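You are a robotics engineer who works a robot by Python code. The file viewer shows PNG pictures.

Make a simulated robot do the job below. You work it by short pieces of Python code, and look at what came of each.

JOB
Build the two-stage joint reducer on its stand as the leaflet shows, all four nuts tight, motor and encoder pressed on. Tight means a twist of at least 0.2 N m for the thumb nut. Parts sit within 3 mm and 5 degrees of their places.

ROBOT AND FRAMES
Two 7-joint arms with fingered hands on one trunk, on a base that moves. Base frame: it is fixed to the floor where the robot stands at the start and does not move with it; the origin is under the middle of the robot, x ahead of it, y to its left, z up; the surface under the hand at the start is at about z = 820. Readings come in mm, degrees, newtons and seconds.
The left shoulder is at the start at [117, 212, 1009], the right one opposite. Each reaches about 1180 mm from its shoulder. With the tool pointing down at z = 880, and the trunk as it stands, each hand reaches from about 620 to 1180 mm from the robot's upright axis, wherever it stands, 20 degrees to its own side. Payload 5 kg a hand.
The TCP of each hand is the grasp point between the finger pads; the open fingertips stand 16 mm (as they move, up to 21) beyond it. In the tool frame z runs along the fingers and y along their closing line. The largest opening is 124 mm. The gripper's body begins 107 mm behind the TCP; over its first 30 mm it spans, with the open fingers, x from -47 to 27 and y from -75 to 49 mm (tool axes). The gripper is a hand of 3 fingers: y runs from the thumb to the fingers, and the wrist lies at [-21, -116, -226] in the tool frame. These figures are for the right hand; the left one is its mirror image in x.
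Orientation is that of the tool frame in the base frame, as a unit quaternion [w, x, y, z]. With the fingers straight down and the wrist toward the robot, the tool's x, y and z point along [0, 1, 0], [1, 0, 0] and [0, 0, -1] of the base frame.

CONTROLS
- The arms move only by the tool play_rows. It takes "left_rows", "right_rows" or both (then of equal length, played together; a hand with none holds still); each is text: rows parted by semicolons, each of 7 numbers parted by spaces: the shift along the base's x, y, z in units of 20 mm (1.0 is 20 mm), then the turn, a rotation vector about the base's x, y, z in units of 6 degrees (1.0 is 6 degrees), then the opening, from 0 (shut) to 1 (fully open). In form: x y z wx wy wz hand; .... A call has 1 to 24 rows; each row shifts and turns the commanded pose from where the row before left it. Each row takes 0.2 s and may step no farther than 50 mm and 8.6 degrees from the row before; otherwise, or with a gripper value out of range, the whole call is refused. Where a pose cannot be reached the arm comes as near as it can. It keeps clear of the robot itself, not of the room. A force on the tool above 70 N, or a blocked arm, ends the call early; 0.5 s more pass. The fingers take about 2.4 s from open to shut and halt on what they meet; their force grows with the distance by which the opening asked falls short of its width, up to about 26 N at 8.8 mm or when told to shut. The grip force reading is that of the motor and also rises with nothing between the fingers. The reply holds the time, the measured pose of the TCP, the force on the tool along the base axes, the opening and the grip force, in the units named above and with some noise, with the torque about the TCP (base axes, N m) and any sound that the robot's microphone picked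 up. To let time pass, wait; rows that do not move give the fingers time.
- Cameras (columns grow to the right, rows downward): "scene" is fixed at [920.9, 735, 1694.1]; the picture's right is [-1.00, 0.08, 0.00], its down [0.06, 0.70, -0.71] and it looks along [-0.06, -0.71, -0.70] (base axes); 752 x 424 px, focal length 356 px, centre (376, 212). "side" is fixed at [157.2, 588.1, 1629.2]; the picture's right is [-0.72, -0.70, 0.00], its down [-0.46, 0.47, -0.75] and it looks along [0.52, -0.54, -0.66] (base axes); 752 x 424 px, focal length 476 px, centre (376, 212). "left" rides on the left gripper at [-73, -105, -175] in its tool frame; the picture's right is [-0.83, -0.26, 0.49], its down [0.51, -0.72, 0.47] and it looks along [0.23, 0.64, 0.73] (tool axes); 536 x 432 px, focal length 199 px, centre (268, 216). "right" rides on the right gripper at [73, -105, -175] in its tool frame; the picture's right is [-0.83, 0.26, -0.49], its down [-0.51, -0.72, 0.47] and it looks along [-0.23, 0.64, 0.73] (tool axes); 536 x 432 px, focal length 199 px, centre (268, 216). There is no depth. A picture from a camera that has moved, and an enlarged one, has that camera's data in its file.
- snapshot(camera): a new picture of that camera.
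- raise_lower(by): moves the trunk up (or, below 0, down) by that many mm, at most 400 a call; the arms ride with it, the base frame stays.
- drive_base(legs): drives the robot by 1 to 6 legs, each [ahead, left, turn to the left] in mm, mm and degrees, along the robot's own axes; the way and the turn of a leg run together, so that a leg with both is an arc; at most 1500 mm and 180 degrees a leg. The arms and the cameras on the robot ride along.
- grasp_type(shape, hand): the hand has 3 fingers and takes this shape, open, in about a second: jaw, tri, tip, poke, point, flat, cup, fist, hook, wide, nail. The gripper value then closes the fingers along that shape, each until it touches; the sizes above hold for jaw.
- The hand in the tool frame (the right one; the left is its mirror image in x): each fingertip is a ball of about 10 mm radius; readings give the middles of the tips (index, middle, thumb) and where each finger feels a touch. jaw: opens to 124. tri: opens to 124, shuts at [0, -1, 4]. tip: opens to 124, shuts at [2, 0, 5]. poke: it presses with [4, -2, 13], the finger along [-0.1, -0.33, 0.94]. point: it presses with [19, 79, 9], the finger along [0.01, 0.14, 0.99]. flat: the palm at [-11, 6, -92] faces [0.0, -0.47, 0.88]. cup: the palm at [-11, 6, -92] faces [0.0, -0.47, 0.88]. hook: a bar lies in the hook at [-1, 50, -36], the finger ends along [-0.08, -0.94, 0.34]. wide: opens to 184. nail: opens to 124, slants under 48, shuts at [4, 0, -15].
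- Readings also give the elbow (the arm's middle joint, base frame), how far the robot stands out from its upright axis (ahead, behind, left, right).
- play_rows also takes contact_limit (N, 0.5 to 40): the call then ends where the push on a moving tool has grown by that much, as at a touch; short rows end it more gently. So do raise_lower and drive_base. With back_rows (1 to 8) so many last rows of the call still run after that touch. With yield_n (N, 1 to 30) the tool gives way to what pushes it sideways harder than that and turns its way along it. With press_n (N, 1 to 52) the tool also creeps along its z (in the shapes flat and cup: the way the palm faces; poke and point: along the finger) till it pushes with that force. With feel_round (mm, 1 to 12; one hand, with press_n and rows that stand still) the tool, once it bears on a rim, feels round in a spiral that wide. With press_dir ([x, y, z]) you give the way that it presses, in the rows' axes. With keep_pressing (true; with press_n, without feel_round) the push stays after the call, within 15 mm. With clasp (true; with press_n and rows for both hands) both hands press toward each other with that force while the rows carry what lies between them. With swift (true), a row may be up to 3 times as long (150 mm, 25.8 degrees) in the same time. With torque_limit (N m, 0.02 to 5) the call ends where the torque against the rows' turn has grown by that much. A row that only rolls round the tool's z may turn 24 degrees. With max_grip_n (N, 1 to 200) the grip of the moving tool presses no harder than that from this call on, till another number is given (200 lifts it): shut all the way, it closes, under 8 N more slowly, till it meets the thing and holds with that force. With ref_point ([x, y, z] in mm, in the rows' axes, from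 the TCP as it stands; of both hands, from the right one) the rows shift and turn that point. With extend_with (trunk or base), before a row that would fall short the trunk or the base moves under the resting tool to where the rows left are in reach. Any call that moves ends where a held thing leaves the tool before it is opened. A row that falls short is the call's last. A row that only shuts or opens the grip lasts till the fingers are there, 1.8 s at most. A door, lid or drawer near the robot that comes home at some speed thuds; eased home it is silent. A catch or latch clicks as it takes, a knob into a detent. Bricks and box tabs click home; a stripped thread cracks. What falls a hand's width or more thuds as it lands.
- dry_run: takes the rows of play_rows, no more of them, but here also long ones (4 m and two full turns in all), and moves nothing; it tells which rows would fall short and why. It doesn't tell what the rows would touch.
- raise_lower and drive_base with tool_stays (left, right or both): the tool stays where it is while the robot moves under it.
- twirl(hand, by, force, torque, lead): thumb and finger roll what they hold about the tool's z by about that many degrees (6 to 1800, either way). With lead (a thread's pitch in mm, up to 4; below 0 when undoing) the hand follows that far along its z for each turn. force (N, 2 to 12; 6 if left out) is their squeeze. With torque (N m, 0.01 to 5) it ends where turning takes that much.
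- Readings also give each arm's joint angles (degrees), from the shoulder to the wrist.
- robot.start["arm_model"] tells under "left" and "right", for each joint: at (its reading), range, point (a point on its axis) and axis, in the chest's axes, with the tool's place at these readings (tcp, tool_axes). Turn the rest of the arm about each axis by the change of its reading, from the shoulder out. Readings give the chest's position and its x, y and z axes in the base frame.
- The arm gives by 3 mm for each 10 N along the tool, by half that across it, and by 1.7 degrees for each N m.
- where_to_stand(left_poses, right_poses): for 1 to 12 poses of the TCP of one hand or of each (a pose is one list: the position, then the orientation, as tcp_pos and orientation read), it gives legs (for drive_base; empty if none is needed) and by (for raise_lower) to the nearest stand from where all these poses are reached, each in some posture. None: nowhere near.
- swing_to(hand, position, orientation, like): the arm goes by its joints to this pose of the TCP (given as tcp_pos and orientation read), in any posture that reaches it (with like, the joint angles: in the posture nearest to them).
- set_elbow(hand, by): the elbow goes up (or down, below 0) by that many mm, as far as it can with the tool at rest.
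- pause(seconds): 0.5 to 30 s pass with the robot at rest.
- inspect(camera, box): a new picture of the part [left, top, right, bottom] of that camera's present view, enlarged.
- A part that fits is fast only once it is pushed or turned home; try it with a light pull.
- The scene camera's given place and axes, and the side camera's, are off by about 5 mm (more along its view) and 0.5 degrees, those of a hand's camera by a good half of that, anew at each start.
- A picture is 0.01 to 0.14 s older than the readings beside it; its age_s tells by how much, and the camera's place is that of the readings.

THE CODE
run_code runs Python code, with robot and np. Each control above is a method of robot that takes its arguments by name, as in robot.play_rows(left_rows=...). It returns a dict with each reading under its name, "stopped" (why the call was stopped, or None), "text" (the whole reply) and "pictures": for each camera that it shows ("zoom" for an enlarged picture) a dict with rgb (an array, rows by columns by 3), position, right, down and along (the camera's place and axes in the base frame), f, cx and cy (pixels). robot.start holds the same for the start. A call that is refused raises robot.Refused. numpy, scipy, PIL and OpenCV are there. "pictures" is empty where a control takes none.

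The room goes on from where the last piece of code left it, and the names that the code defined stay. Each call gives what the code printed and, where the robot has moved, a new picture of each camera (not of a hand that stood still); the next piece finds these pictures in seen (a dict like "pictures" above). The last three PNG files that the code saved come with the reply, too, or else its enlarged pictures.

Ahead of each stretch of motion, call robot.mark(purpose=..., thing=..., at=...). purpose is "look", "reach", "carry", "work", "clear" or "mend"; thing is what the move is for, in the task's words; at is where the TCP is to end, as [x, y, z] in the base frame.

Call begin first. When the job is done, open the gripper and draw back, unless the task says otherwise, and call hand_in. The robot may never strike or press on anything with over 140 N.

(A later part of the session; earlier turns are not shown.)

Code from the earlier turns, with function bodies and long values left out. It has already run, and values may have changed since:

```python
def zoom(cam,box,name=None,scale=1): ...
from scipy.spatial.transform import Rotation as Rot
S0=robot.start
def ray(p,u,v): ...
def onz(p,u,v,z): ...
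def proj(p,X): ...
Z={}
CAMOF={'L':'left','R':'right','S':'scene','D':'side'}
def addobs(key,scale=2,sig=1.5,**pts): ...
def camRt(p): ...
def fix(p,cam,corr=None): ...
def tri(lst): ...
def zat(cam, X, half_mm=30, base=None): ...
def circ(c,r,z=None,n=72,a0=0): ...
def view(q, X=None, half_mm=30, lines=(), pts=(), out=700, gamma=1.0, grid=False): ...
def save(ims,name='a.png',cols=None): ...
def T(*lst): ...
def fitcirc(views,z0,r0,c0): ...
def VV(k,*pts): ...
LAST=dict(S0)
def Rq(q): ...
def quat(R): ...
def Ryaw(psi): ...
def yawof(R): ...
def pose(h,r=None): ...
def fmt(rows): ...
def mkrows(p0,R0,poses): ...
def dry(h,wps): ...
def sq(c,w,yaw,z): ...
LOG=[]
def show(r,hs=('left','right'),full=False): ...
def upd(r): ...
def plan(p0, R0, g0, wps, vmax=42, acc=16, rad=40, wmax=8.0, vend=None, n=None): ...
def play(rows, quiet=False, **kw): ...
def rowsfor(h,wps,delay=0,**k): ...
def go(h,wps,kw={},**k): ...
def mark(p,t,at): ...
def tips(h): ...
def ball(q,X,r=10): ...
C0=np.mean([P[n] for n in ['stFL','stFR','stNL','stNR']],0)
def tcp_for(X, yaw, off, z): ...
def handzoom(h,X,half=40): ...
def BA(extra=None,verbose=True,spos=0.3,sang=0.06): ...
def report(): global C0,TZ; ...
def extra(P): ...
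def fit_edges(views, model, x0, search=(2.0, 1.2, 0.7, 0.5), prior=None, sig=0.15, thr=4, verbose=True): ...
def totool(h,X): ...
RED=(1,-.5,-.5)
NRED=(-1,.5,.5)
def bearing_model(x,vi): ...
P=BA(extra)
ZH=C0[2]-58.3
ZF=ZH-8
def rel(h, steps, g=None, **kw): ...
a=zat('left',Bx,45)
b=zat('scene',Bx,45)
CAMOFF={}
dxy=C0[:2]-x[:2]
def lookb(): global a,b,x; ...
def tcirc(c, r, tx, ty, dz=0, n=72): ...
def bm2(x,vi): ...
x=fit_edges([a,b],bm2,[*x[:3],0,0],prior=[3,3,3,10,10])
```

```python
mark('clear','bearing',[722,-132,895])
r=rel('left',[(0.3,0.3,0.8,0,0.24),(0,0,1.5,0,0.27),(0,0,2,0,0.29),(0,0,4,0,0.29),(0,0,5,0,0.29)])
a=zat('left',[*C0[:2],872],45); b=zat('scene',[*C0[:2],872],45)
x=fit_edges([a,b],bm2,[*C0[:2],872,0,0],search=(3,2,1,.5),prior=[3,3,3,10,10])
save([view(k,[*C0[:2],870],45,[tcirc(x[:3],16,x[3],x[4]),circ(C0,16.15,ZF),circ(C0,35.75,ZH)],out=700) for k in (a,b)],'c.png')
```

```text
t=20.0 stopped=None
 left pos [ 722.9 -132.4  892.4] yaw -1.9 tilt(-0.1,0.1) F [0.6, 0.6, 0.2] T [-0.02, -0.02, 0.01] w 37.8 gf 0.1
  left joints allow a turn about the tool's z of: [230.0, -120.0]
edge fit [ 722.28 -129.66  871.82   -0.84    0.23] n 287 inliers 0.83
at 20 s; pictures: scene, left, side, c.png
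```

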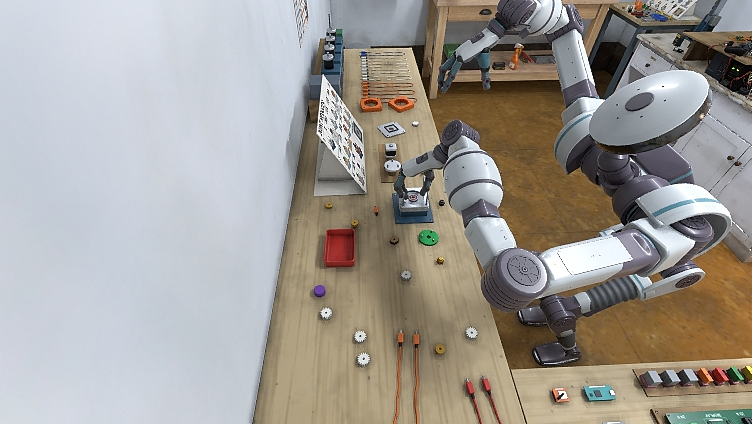

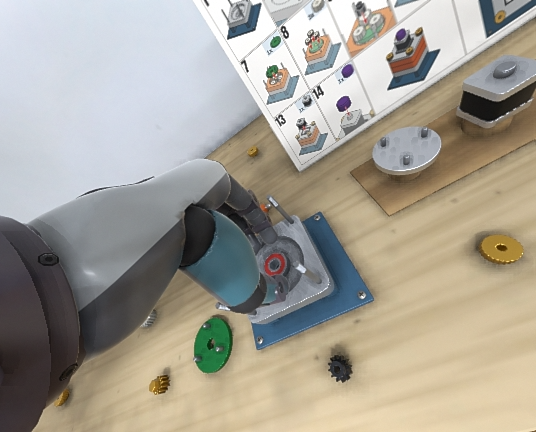

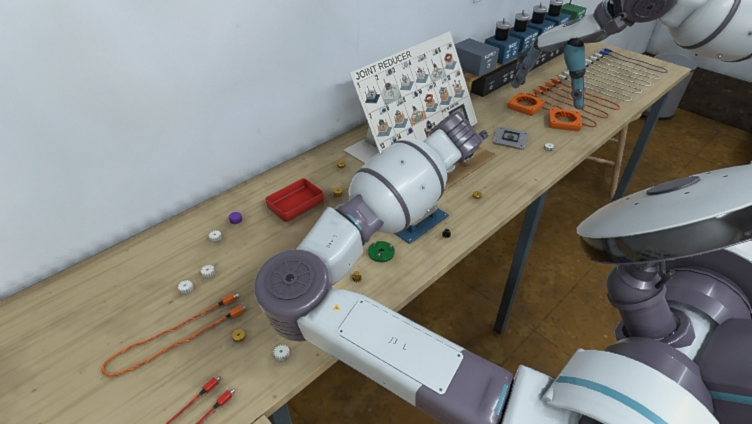

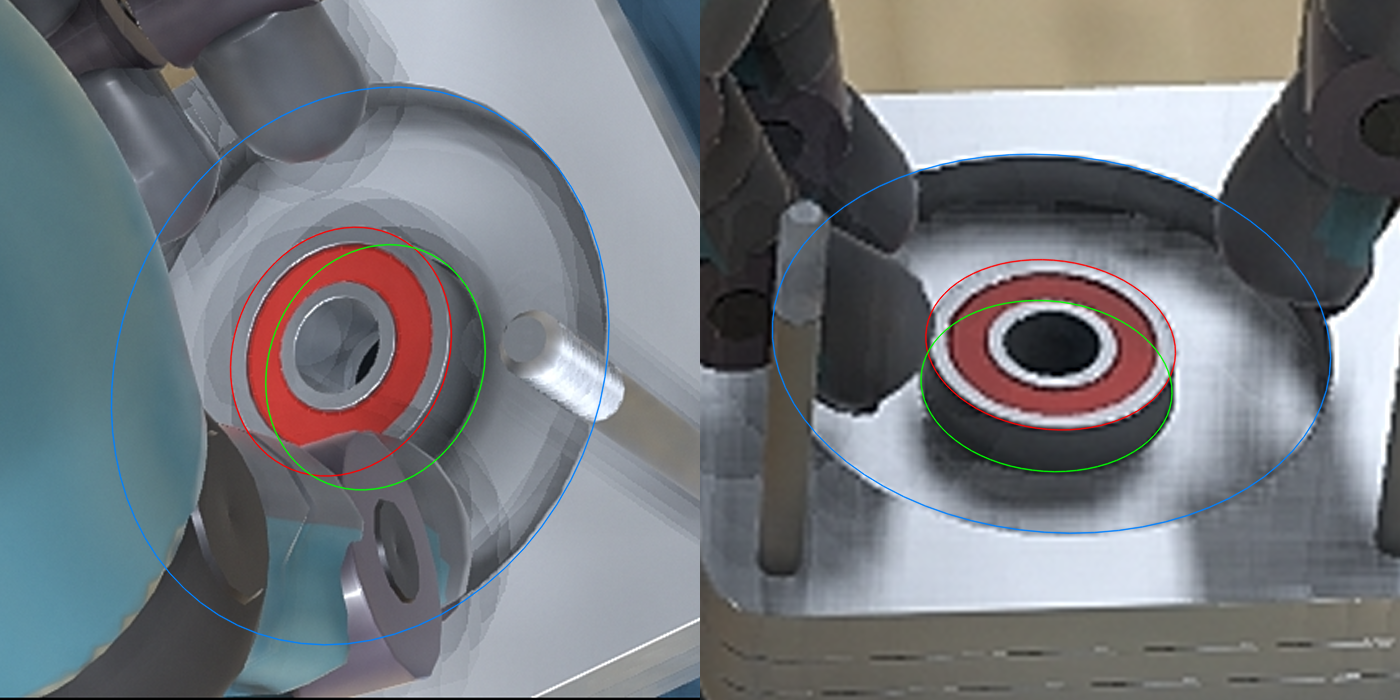

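```python
SY=np.degrees(np.arctan2(*((P['stFL']+P['stFR']-P['stNL']-P['stNR'])[1::-1]))); print('stand yaw',SY)
STUD={n:C0[:2]+Rot.from_euler('z',SY,degrees=True).apply([sx*39,sy*39,0])[:2] for n,(sx,sy) in dict(FL=(1,1),FR=(1,-1),NL=(-1,1),NR=(-1,-1)).items()}
def handballs(h,half,jaw=True):
    # spheres (x,y,z,r) in tool frame; half = tip centre distance from the middle
    m=-1 if h=='left' else 1; S=[]
    for xf in ([8.5,-16] if jaw else [2]):
        ch=np.array([[xf*m,half,5],[xf*m,half+18,-8],[xf*m,0.45*half+52,-32],[xf*m,45,-80]])
        for i in range(3):
            for s in np.linspace(0,1,6): S.append([*(ch[i]+(ch[i+1]-ch[i])*s),10 if i==0 and s<.5 else 12])
    ch=np.array([[0,-half,4],[0,-half-12,-18],[0,-half*.6-25,-55]])
    for i in range(2):
        for s in np.linspace(0,1,6): S.append([*(ch[i]+(ch[i+1]-ch[i])*s),11.5 if i==0 and s<.5 else 14])
    return np.array(S)
def cyl_clear(S,c,r,ztop):
    d=np.maximum(np.linalg.norm(S[:,:2]-c,axis=1)-r,0); dz=np.maximum(S[:,2]-ztop,0); return (np.hypot(d,dz)-S[:,3]).min()
def planet_clear(h,phi,psi,others,zt):
    c=C0[:2]+22.5*np.array([np.cos(np.radians(phi)),np.sin(np.radians(phi))]); m=1 if h=='left' else -1
    t=tcp_for([*c,0],psi,(2.5*m,0),zt+5); out=[]
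    for half in (21,27):
        S=handballs(h,half); S=np.c_[t+Ryaw(psi).apply(S[:,:3]),S[:,3]]
        out+=[cyl_clear(S,s,3,930) for s in STUD.values()]
        out+=[cyl_clear(S,C0[:2]+22.5*np.array([np.cos(np.radians(o)),np.sin(np.radians(o))]),15,zt) for o in others]
    return min(out)
import itertools
psis=np.arange(-100,41,5)
for phi0 in range(-2,118,10):
    best=None
    ph=[phi0,phi0+120,phi0+240]
    tab={}
    for i in range(3):
        o=[j for j in range(3) if j!=i]
        for oth in ((),(o[0],),(o[1],),tuple(o)):
            v=[planet_clear('left',ph[i],ps,[ph[j] for j in oth],892) for ps in psis]; tab[i,oth]=(max(v),psis[int(np.argmax(v))])
    for pm in itertools.permutations(range(3)):
        s=[tab[pm[k],tuple(sorted(pm[:k]))] for k in range(3)]; sc_=min(v[0] for v in s)
        if best is None or sc_>best[0]: best=(sc_,[(ph[pm[k]],int(s[k][1]),round(s[k][0],1)) for k in range(3)])
    print(phi0,round(best[0],1),best[1])
```

```text
stand yaw -1.9151419886646446
-2 -0.2 [(118, -85, np.float64(6.4)), (-2, 15, np.float64(4.5)), (238, -55, np.float64(-0.2))]
8 -3.5 [(8, -15, np.float64(12.5)), (128, -90, np.float64(-1.5)), (248, -25, np.float64(-3.5))]
18 -2.8 [(18, -20, np.float64(12.8)), (138, -85, np.float64(-0.8)), (258, -25, np.float64(-2.8))]
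28 -2.7 [(268, -95, np.float64(14.1)), (148, 0, np.float64(-2.7)), (28, -45, np.float64(-2.6))]
38 0.0 [(158, -10, np.float64(11.0)), (278, -100, np.float64(0.0)), (38, -40, np.float64(0.0))]
48 0.5 [(168, -5, np.float64(9.8)), (288, -100, np.float64(4.1)), (48, -35, np.float64(0.5))]
58 -1.6 [(178, -5, np.float64(9.7)), (58, -40, np.float64(0.6)), (298, 5, np.float64(-1.6))]
68 -1.5 [(68, -100, np.float64(11.0)), (188, -55, np.float64(-1.5)), (308, 20, np.float64(1.0))]
78 0.8 [(78, -95, np.float64(9.8)), (198, -55, np.float64(0.8)), (318, 30, np.float64(2.2))]
88 -0.2 [(88, -95, np.float64(9.7)), (208, -55, np.float64(1.6)), (328, 35, np.float64(-0.2))]
98 1.0 [(98, -90, np.float64(11.2)), (338, 15, np.float64(11.0)), (218, -70, np.float64(1.0))]
108 2.2 [(108, -85, np.float64(10.3)), (348, 15, np.float64(7.9)), (228, -60, np.float64(2.2))]
at 20 s; pictures: none, as the robot has not moved
```

```python
def planet_clear(h,phi,psi,others,zt,jaw=False):
    c=C0[:2]+22.5*np.array([np.cos(np.radians(phi)),np.sin(np.radians(phi))]); m=1 if h=='left' else -1
    t=tcp_for([*c,0],psi,(2.5*m if jaw else -2*m,0),zt+5); out=[]
    for half in (23,28):
        S=handballs(h,half,jaw); S=np.c_[t+Ryaw(psi).apply(S[:,:3]),S[:,3]]
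        out+=[cyl_clear(S,s,3,930) for s in STUD.values()]
        out+=[cyl_clear(S,C0[:2]+22.5*np.array([np.cos(np.radians(o)),np.sin(np.radians(o))]),15,zt) for o in others]
    return min(out)
psis=np.arange(-80,26,5)
for phi0 in range(-2,118,10):
    best=None
    ph=[phi0,phi0+120,phi0+240]
    tab={}
    for i in range(3):
        o=[j for j in range(3) if j!=i]
        for oth in ((),(o[0],),(o[1],),tuple(o)):
            v=[planet_clear('left',ph[i],ps,[ph[j] for j in oth],892) for ps in psis]; tab[i,oth]=(max(v),psis[int(np.argmax(v))])
    for pm in itertools.permutations(range(3)):
        s=[tab[pm[k],tuple(sorted(pm[:k]))] for k in range(3)]; sc_=min(v[0] for v in s)
        if best is None or sc_>best[0]: best=(sc_,[(ph[pm[k]],int(s[k][1]),round(float(s[k][0]),1)) for k in range(3)])
    print(phi0,round(best[0],1),best[1])
for n in ['c1','c2','c3','motor','pE','pD','pB','sun']: print(n,P[n])
```

```text
-2 0.7 [(-2, 0, 25.8), (118, -80, 4.0), (238, -40, 0.7)]
8 0.4 [(8, 0, 21.9), (128, -80, 4.9), (248, -5, 0.4)]
18 0.7 [(18, 0, 18.0), (138, -80, 1.3), (258, 0, 0.7)]
28 4.1 [(268, -80, 21.1), (148, 0, 9.7), (28, -50, 4.1)]
38 6.7 [(278, -80, 17.5), (158, 5, 7.7), (38, -45, 6.7)]
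48 5.7 [(288, -80, 13.7), (168, 10, 5.7), (48, -45, 7.7)]
58 3.7 [(178, 0, 21.9), (298, -80, 4.6), (58, -40, 3.7)]
68 1.1 [(188, 0, 21.5), (308, -80, 5.9), (68, -40, 1.1)]
78 -0.6 [(198, 0, 17.6), (318, -80, 2.1), (78, 0, -0.6)]
88 2.6 [(88, -80, 10.7), (328, 10, 10.3), (208, -50, 2.6)]
98 5.5 [(98, -80, 14.6), (338, 20, 10.3), (218, -45, 5.5)]
108 4.3 [(108, -80, 12.6), (348, 25, 8.3), (228, -45, 4.3)]
c1 [ 790.83 -311.5   873.73]
c2 [ 770.24 -344.49  873.95]
c3 [ 751.78 -310.01  873.93]
motor [ 767.7  -416.68  889.58]
pE [782.92 153.06 831.68]
pD [640.41 343.11 831.66]
pB [925.63 330.4  831.69]
sun [673.05 109.42 840.63]
at 20 s; pictures: none, as the robot has not moved
```

```python
Cc=np.mean([P[n] for n in ('c1','c2','c3')],0); print(Cc)
p,R=pose('left')
tl=tcp_for(P['pE'],-60,(-2,0),900)
tr=tcp_for(Cc,-10,(-3,0.5),900)
rl=rowsfor('left',[([p[0],p[1],975],None,0.35),([765,60,965],-45,0.7),(tl,-60,1.0)],rad=35)
rr=rowsfor('right',[([720,-325,990],-8,0.7),(tr,-10,0.63)],rad=60,delay=5)
print(len(rl),len(rr))
mark('reach','output carrier',[tr[0],tr[1],866.5])
r=play({'left':rl,'right':rr})
```

```text
[ 770.95 -322.    873.87]
13 16
t=23.7 stopped=None
 left pos [784.7 152.4 899.1] yaw -59.5 tilt(0.0,0.0) F [0.1, 0.0, 0.4] T [0.04, 0.0, 0.0] w 119.9 gf 0.0
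 right pos [ 770.5 -321.3  900.7] yaw -9.8 tilt(-0.2,0.0) F [0.4, 0.2, -0.1] T [0.04, 0.0, -0.01] w 78.0 gf 0.0
  left joints allow a turn about the tool's z of: [160.0, -190.0]
  right joints allow a turn about the tool's z of: [120.0, -210.0]
at 24 s; pictures: scene, right, left, side
```

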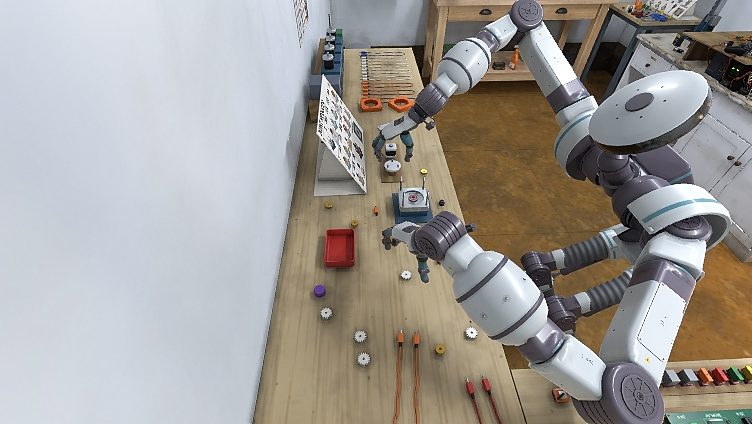

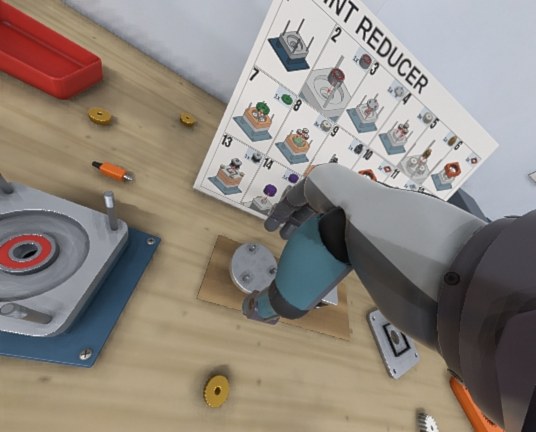

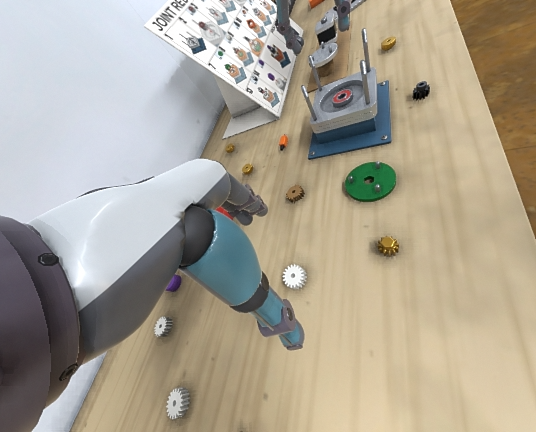

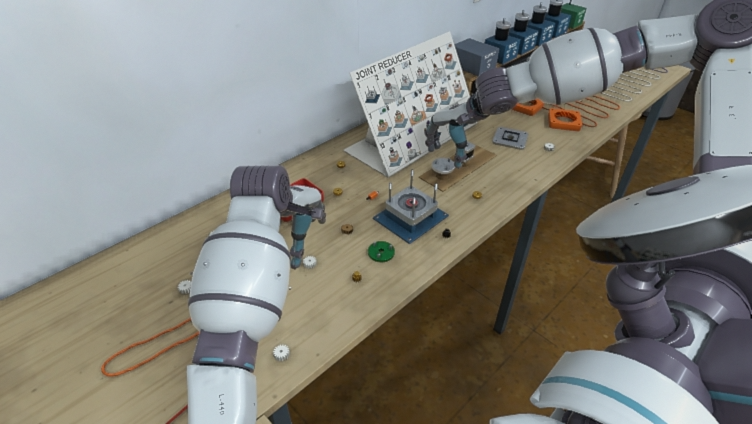

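```python
Z['R5_a']=zoom('right',[0,180,235,420],'a.png',2)
Z['R5_b']=zoom('right',[185,220,305,325],'b.png',2)
Z['L5_a']=zoom('left',[275,20,440,205],'c.png',2)
def pred(k,names): print(k,{n:tuple(np.round(proj(fix(Z[k],CAMOF[k[0]]),P[n])[0]*2).astype(int).tolist()) for n in names})
pred('R5_a',['scFR','scNR','stFR','stNR','nut4','hNL','hFL'])
pred('R5_b',['c1','c2','c3','hNL','hFL'])
pred('L5_a',['scFL','scNL','scNR','stFL','stFR','stNL','stNR','brown','pin','nut4','gF','gR','gL'])
```

```text
R5_a {'scFR': (545, 221), 'scNR': (311, 627), 'stFR': (391, 52), 'stNR': (30, 468), 'nut4': (785, 760), 'hNL': (711, 428), 'hFL': (790, 199)}
R5_b {'c1': (617, 222), 'c2': (789, 412), 'c3': (564, 470), 'hNL': (144, 648), 'hFL': (326, 125)}
L5_a {'scFL': (325, 621), 'scNL': (658, 547), 'scNR': (651, 299), 'stFL': (278, 311), 'stFR': (313, 172), 'stNL': (555, 195), 'stNR': (562, 48), 'brown': (239, 800), 'pin': (832, 303), 'nut4': (677, 101), 'gF': (501, 736), 'gR': (628, 665), 'gL': (628, 775)}
at 24 s; pictures: a.png, b.png, c.png
```

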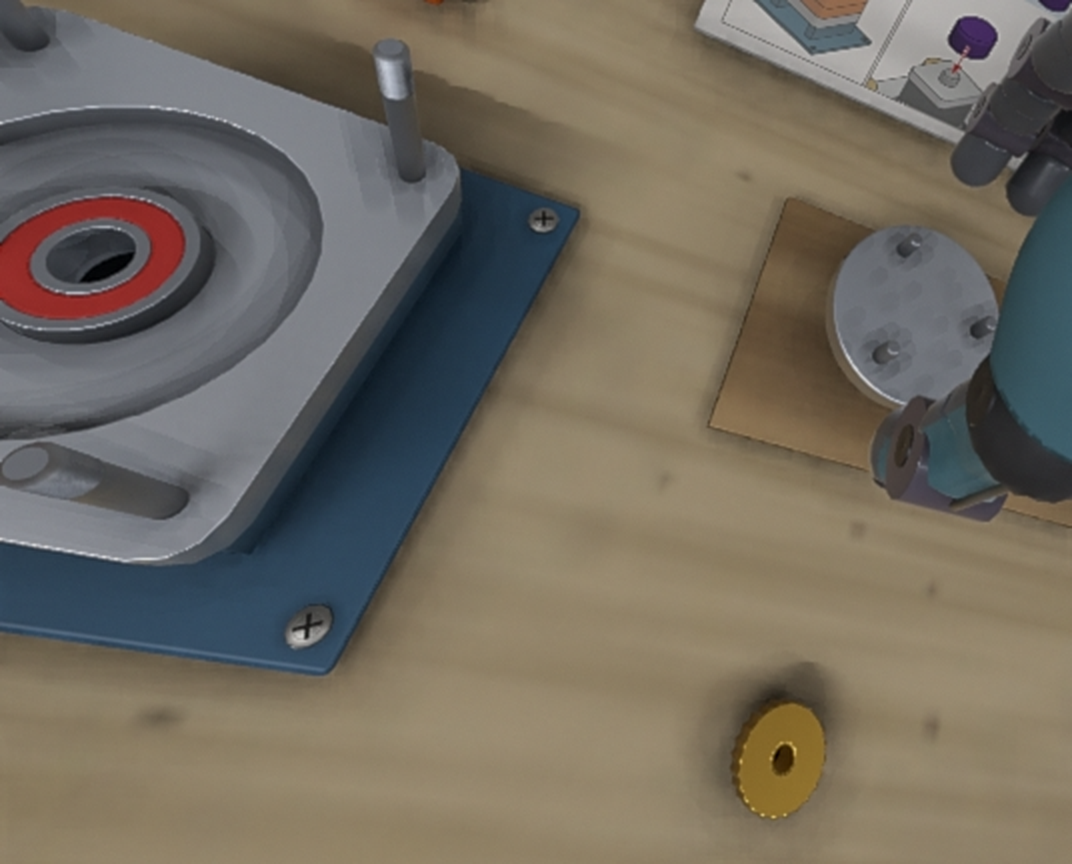

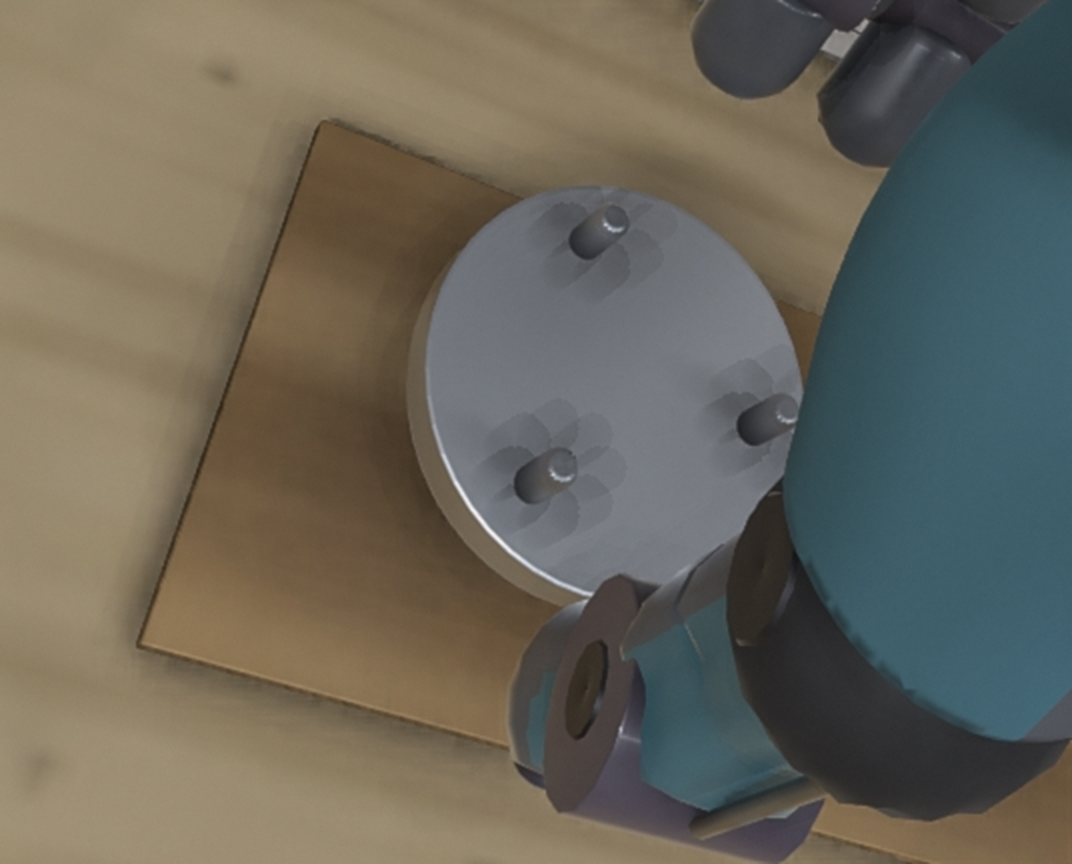

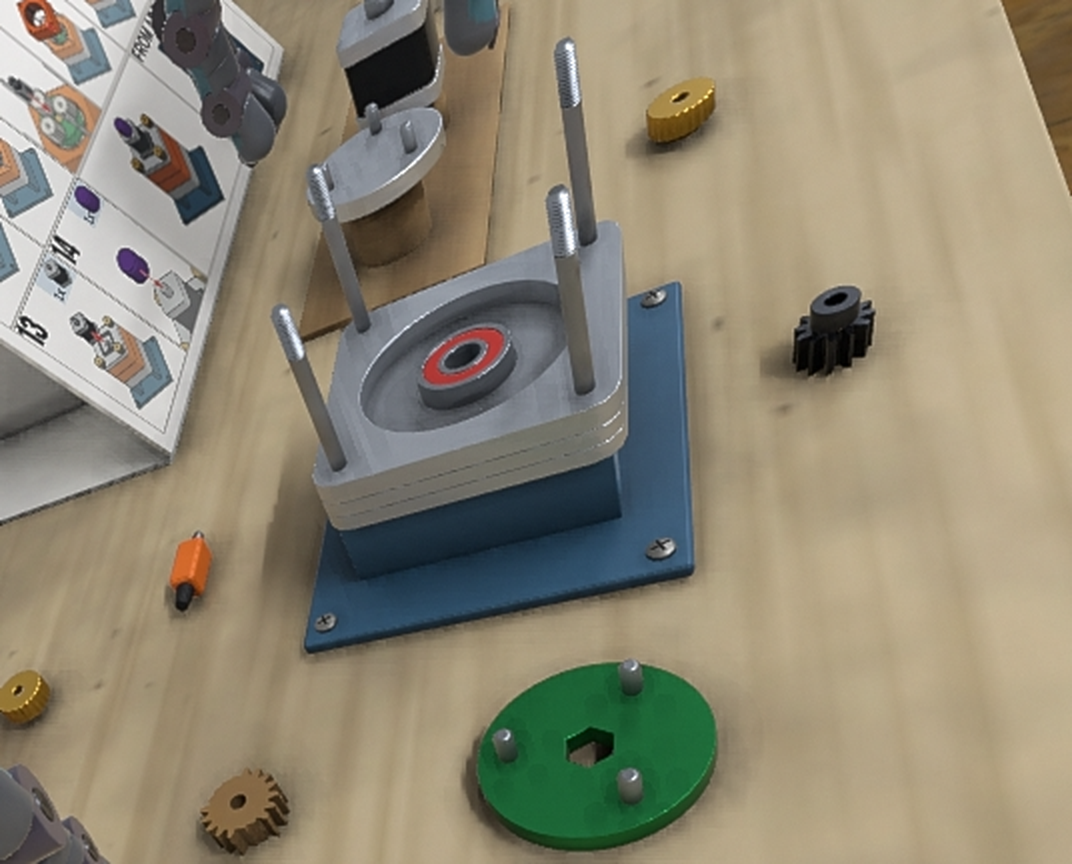

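```python
addobs('R5_a',scFR=(543,219),scNR=(308,625),stFR=(391,48),stNR=(25,463),nut4=(783,758),hNL=(709,426),hFL=(788,198),sig=2)
addobs('R5_b',c1=(615,218),c2=(786,408),c3=(562,465),hNL=(140,645),sig=2.5)
addobs('L5_a',scFL=(325,621),scNL=(660,547),scNR=(653,296),stFL=(280,309),stFR=(315,169),stNL=(558,191),stNR=(565,43),brown=(238,801),pin=(835,299),nut4=(681,97),gF=(502,735),gR=(630,665),gL=(629,775),sig=2)
P=BA(extra); report()
Cc=np.mean([P[n] for n in ('c1','c2','c3')],0); print(Cc)
ZH=C0[2]-58.3; ZF=ZH-8
tr=tcp_for(Cc,-10,(-3,0.5),866.5)
r=go('right',[(tr,-10,0.62)],vmax=14,acc=6,vend=3)
print(totool('right',Cc-[0,0,11]))
```

```text
rms px 0.29 mm 0.21
scene [ 2.93  6.39 -7.91] [-0.38 -0.07 -0.1 ]
side [ 0.9  -2.06 -0.71] [-0.06  0.19 -0.13]
left [-1.62 -0.91 -1.12] [-0.25 -0.04  0.13]
right [ 1.82 -1.96 -8.19] [ 0.26 -0.15  0.23]
  pose left [ 602.    80.  1286.6] [ 0.05 -0.05 -0.37] [0.01 0.02 0.02]
  pose left [ 615.9 -201.9 1064.7] [-0.29 -0.01  0.07] [ 0.01 -0.03  0.03]
  pose left [ 666.5  204.5 1075.3] [-0.    0.04  0.14] [-0.05 -0.02 -0.01]
  pose left [ 966.   309.9 1060.2] [ 0.16 -0.    0.03] [ 0.    0.03 -0.01]
  pose left [1106.5  259.5 1011.6] [0.02 0.   0.06] [ 0.01  0.   -0.02]
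  pose right [ 437.4 -264.7 1334.2] [-0.03 -0.18 -0.03] [ 0.02 -0.03  0.04]
  pose right [ 678.8 -229.7 1075.6] [ 0.06  0.14 -0.01] [-0.01  0.02 -0.02]
C0 [ 722.45 -130.21  930.01] TZ 820.088218617939 pitch 77.91152082235676 77.85464400392587
[ 771.42 -321.68  873.77]
t=24.9 stopped=None
 right pos [ 771.4 -317.9  867.1] yaw -10.3 tilt(-0.2,0.0) F [0.3, -0.2, 0.7] T [0.0, -0.02, -0.02] w 77.4 gf 0.0
  right joints allow a turn about the tool's z of: [120.0, -210.0]
[-3.71  0.7   4.33]
at 25 s; pictures: scene, right, side
```

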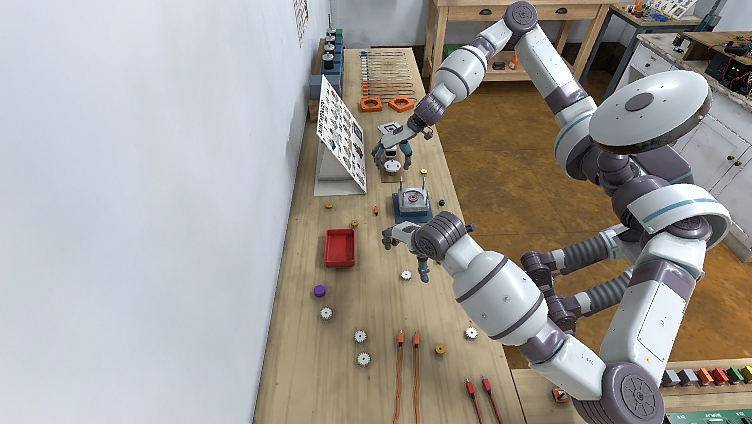

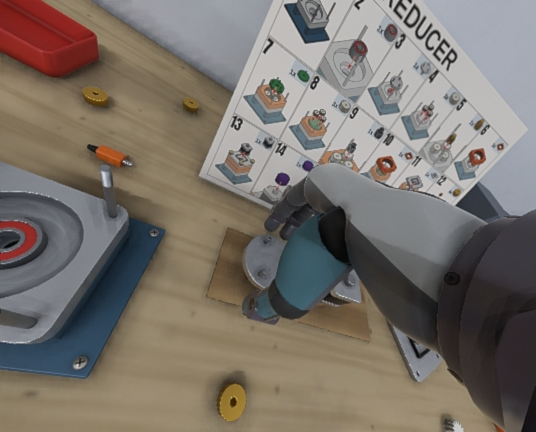

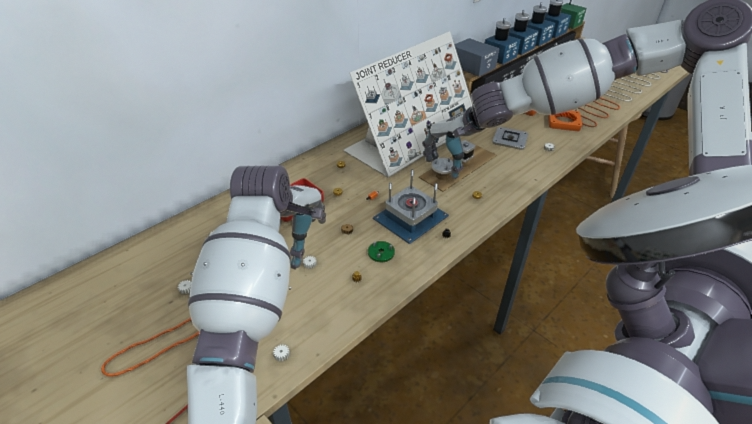

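```python
r=rel('right',[(0,0,-0.5,0,0.5),(0,0,0,0,0),(0,0,0,0,0)],max_grip_n=14)
print(LAST['right_fingertips'])
if r['right_grip_width']>50:
    mark('carry','output carrier',[C0[0],C0[1]+3,889])
    r=rel('right',[(0,0,3),(0,0,6),(0,0,8),(0,0,10),(0,0,12),(0,0,10),(0,0,5)])
    p,R=pose('right'); X=p+R.apply([-3.7,0.7,4.3])
    V=[zat(c_,X-[0,0,15],55) for c_ in ('side','scene','left')]
    save([view(k,X-[0,0,15],55,[circ(X,32),circ(X,6,X[2]-38)],out=600) for k in V],'c.png')
```

```text
t=26.8 stopped=None
 right pos [ 771.6 -317.6  865.4] yaw -10.3 tilt(-0.2,0.0) F [-0.7, 0.0, 0.1] T [-0.01, 0.0, 0.01] w 56.1 gf 13.5
  left_mean force: [-0.01, -0.15, -0.21]
  right_mean force: [0.48, -0.37, 0.31]
  right_touch: [[6.1, 30.3, 4.8], [-12.4, 32.3, 5.0], [0.0, -30.0, 3.9]]
  right joints allow a turn about the tool's z of: [120.0, -210.0]
[[8.8, 37.4, 4.7], [-15.3, 38.8, 5.3], [0.3, -37.5, 3.9]]
t=28.7 stopped=None
 right pos [ 772.1 -317.4  918.9] yaw -10.3 tilt(-0.2,0.0) F [0.1, -0.4, -2.8] T [0.02, 0.03, -0.01] w 54.5 gf 14.6
  right_touch: [[6.4, 29.2, 4.1], [-13.2, 32.1, 4.7], [0.4, -29.6, 4.1]]
  right joints allow a turn about the tool's z of: [120.0, -210.0]
at 29 s; pictures: scene, right, side, c.png
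```

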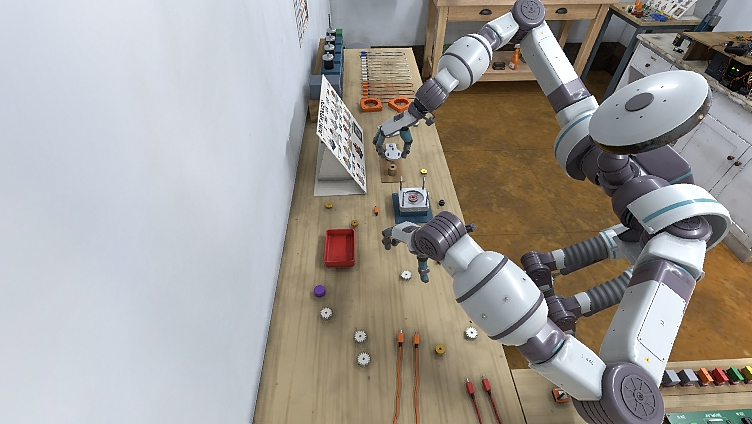

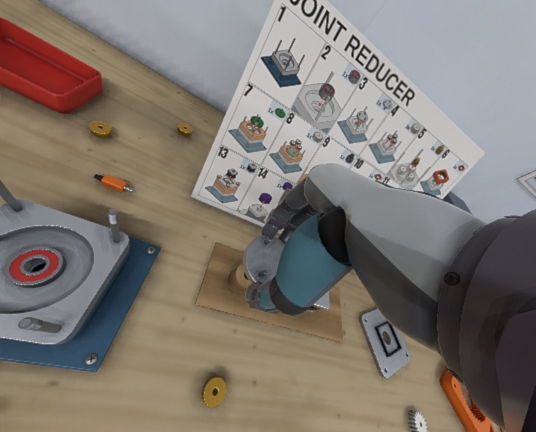

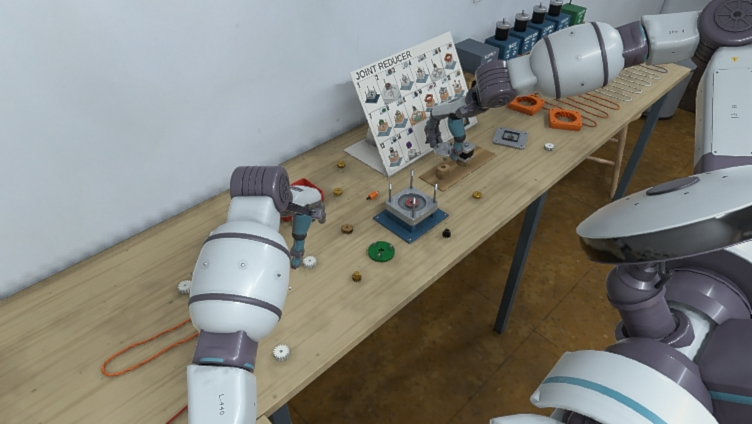

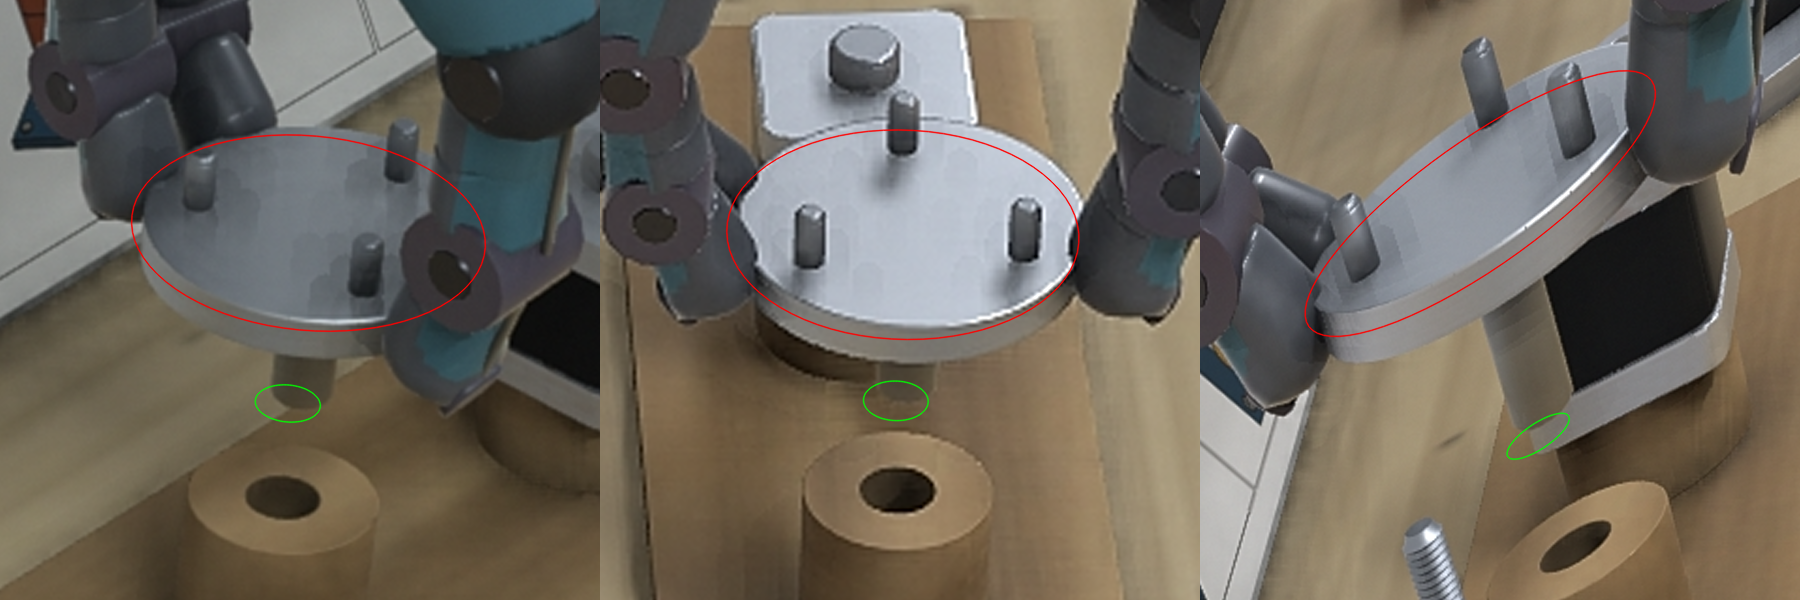

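```python
def frame(x): return Rot.from_rotvec(np.radians([-x[4],x[3],0]))*Rot.from_euler('z',x[5],degrees=True)
def sil(q,A,B_,r,n=12):
    ax=(B_-A)/np.linalg.norm(B_-A); v=(A+B_)/2-q['position']; s=np.cross(ax,v); s/=np.linalg.norm(s); t=np.linspace(0,1,n)[:,None]
    return [(A+(B_-A)*t+r*s,None),(A+(B_-A)*t-r*s,None)]
def carrier_model(V,shaft=True,rp=2.8):
    def m(x,vi):
        R=frame(x); c=np.array(x[:3]); L=[(c+R.apply(circ([0,0,0],31.9,n=120)),None)]
        for k in range(3):
            b_=22.5*np.array([np.cos(k*2*np.pi/3),np.sin(k*2*np.pi/3),0]); L+=sil(V[vi],c+R.apply(b_+[0,0,1]),c+R.apply(b_+[0,0,9]),rp)
        if shaft: L+=sil(V[vi],c+R.apply([0,0,-22]),c+R.apply([0,0,-34]),5.7)
        return L
    return m
def over(V,m,x,X,half=45,out=600,name='c.png',extra=()):
    save([view(k,X,half,[l for l,_ in m(x,i)]+list(extra),out=out) for i,k in enumerate(V)],name,min(len(V),3) if len(V)!=4 else 2)
V=V[:3]+[zat('right',X,55)]
m=carrier_model(V); x=fit_edges(V,m,[*(X+[-1,-1,2]),0,0,28],search=(2.5,1.5,1,.6,.5)); print(totool('right',x[:3]))
over(V,m,x,X-[0,0,12],48)
```

```text
edge fit [ 770.41 -322.14  917.04    0.26    0.78   27.86] n 548 inliers 0.71
[-4.96 -0.81  1.86]
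at 29 s; pictures: c.png
```

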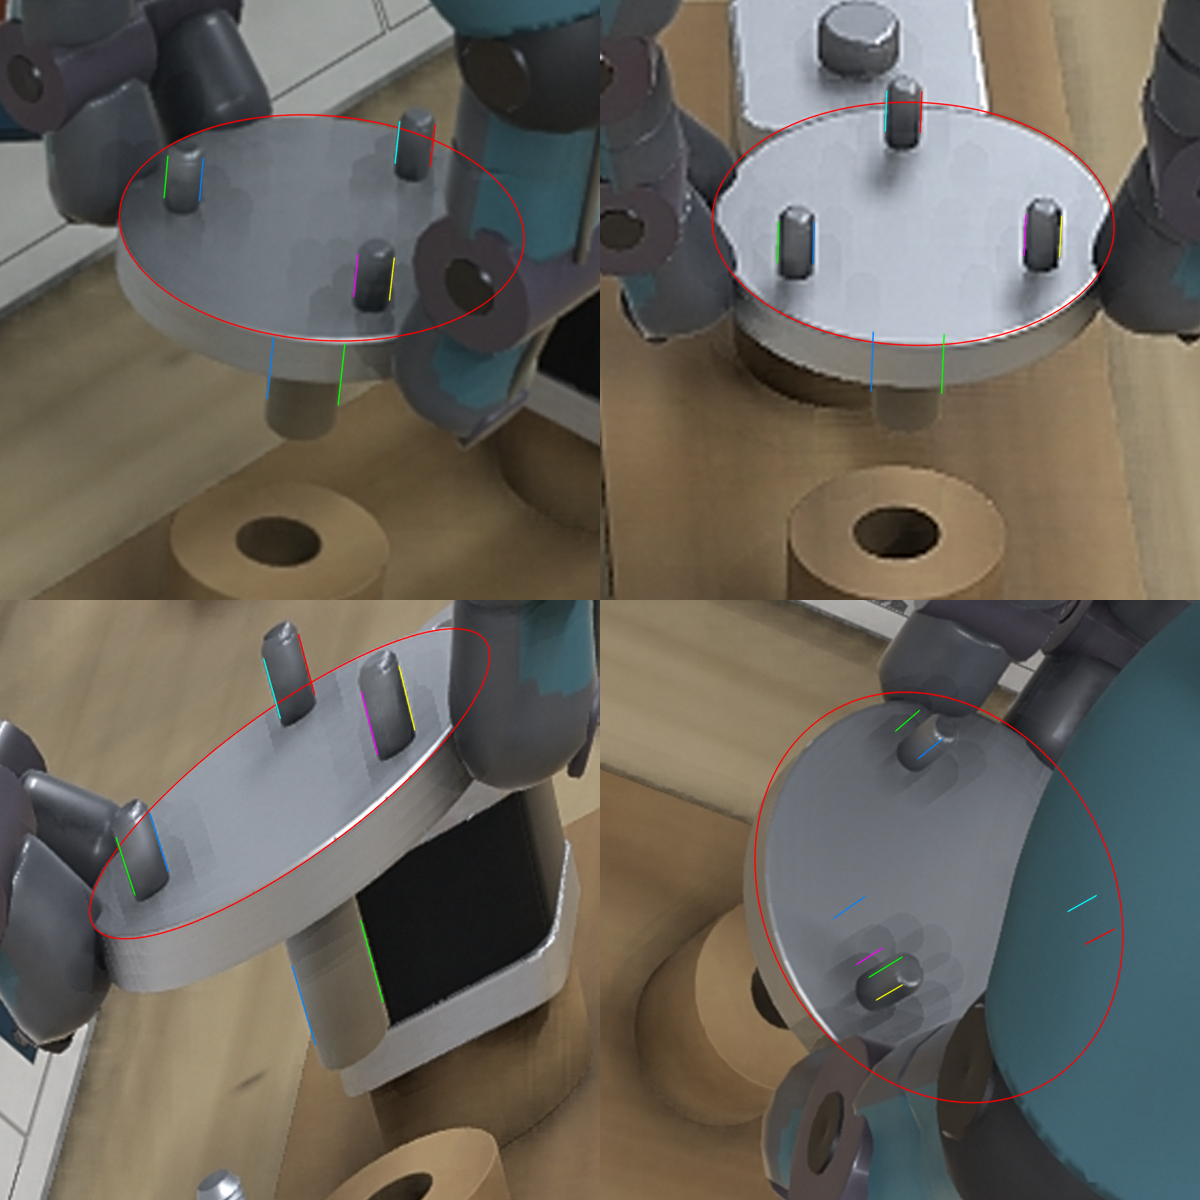

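```python
Z['R6_a']=zoom('right',[0,180,235,420],'a.png',2)
pred('R6_a',['scFR','scNR','stFR','stNR','nut4','hNL','hFL'])
print(Z['R6_a']['position'],V[3]['raw']['position']); p,R=pose('right'); print(p+R.apply(CAMOFF['right']))
```

```text
R6_a {'scFR': (539, 249), 'scNR': (323, 640), 'stFR': (396, 110), 'stNR': (80, 507), 'nut4': (770, 759), 'hNL': (699, 444), 'hFL': (775, 221)}
[ 681.3 -227.4 1093.8] [ 681.3 -227.4 1093.8]
[ 682.79 -226.01 1094.07]
at 29 s; pictures: a.png
```

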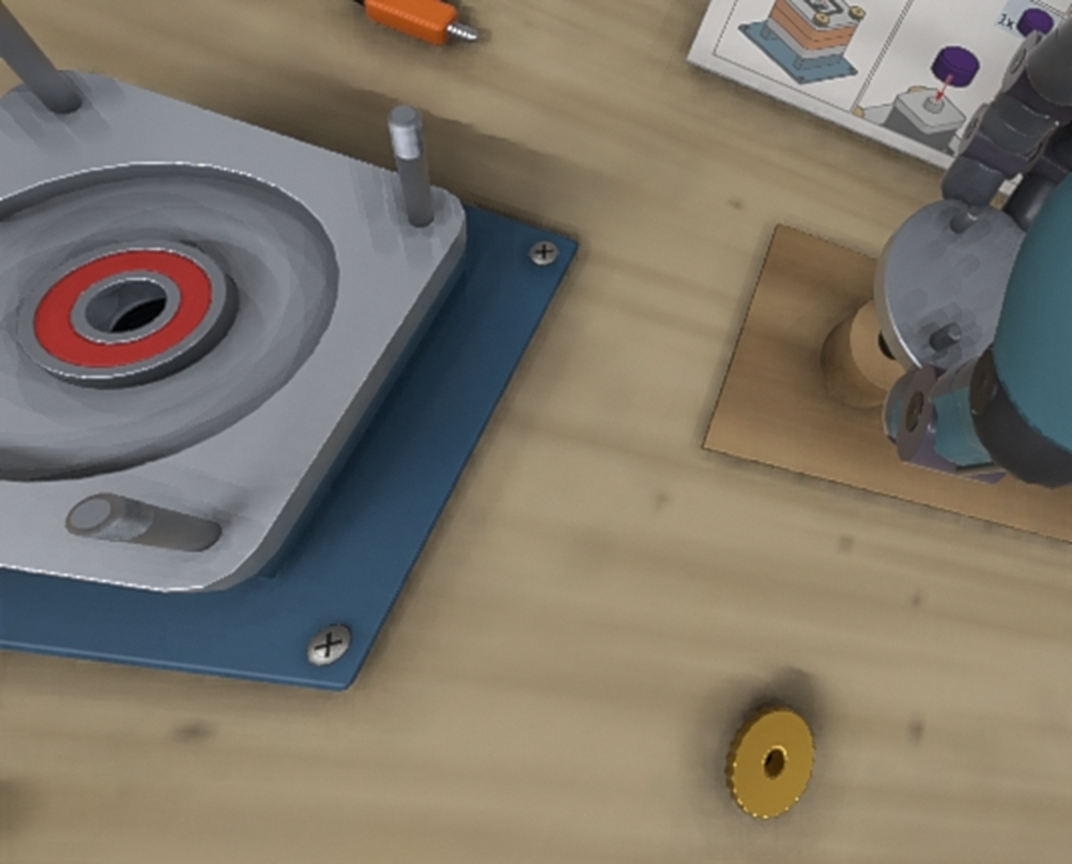

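```python
print(Z['R6_a']['age_s'],[k['raw']['age_s'] for k in V])
r=upd(robot.pause(seconds=0.5)); show(r,['right']); print(r['chest position'],r['chest axes'][0],LOG[-2]['chest position'],LOG[-2]['chest axes'][0])
Z['R7_a']=zoom('right',[0,180,235,420],'a.png',2); print(Z['R7_a']['position'],Z['R7_a']['age_s']); p,R=pose('right'); print(p+R.apply(CAMOFF['right']))
pred('R7_a',['scFR','scNR','stFR','stNR','nut4','hNL','hFL'])
V=[zat(c_,X-[0,0,15],55) for c_ in ('side','scene','left','right')]
m=carrier_model(V); x=fit_edges(V,m,x,search=(2.5,1.5,1,.6,.5)); print(totool('right',x[:3]))
over(V,m,x,X-[0,0,12],48)
```

```text
0.024 [0.017, 0.018, 0.019, 0.024]
t=29.2 stopped=None
 right pos [ 772.1 -317.3  919. ] yaw -10.3 tilt(-0.2,0.0) F [-0.1, 0.3, -0.3] T [0.07, -0.03, 0.04] w 54.5 gf 14.3
  left_mean force: [0.22, -0.12, -0.04]
  right_mean force: [-0.11, -0.06, -0.58]
  right_touch: [[6.4, 30.7, 4.8], [-13.0, 32.0, 4.6], [0.4, -30.0, 3.6]]
[101.2, -0.3, 1024.1] [0.7668, 0.0, -0.6419] [101.2, -0.3, 1024.0] [0.7668, 0.0, -0.6419]
[ 681.3 -227.4 1093.9] 0.035
[ 682.79 -225.91 1094.17]
R7_a {'scFR': (540, 249), 'scNR': (323, 640), 'stFR': (396, 110), 'stNR': (81, 507), 'nut4': (770, 759), 'hNL': (699, 444), 'hFL': (775, 221)}
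edge fit [ 770.44 -322.05  917.16    0.3     0.76   27.85] n 556 inliers 0.71
[-4.97 -0.78  1.84]
at 29 s; pictures: scene, side, a.png, c.png
```

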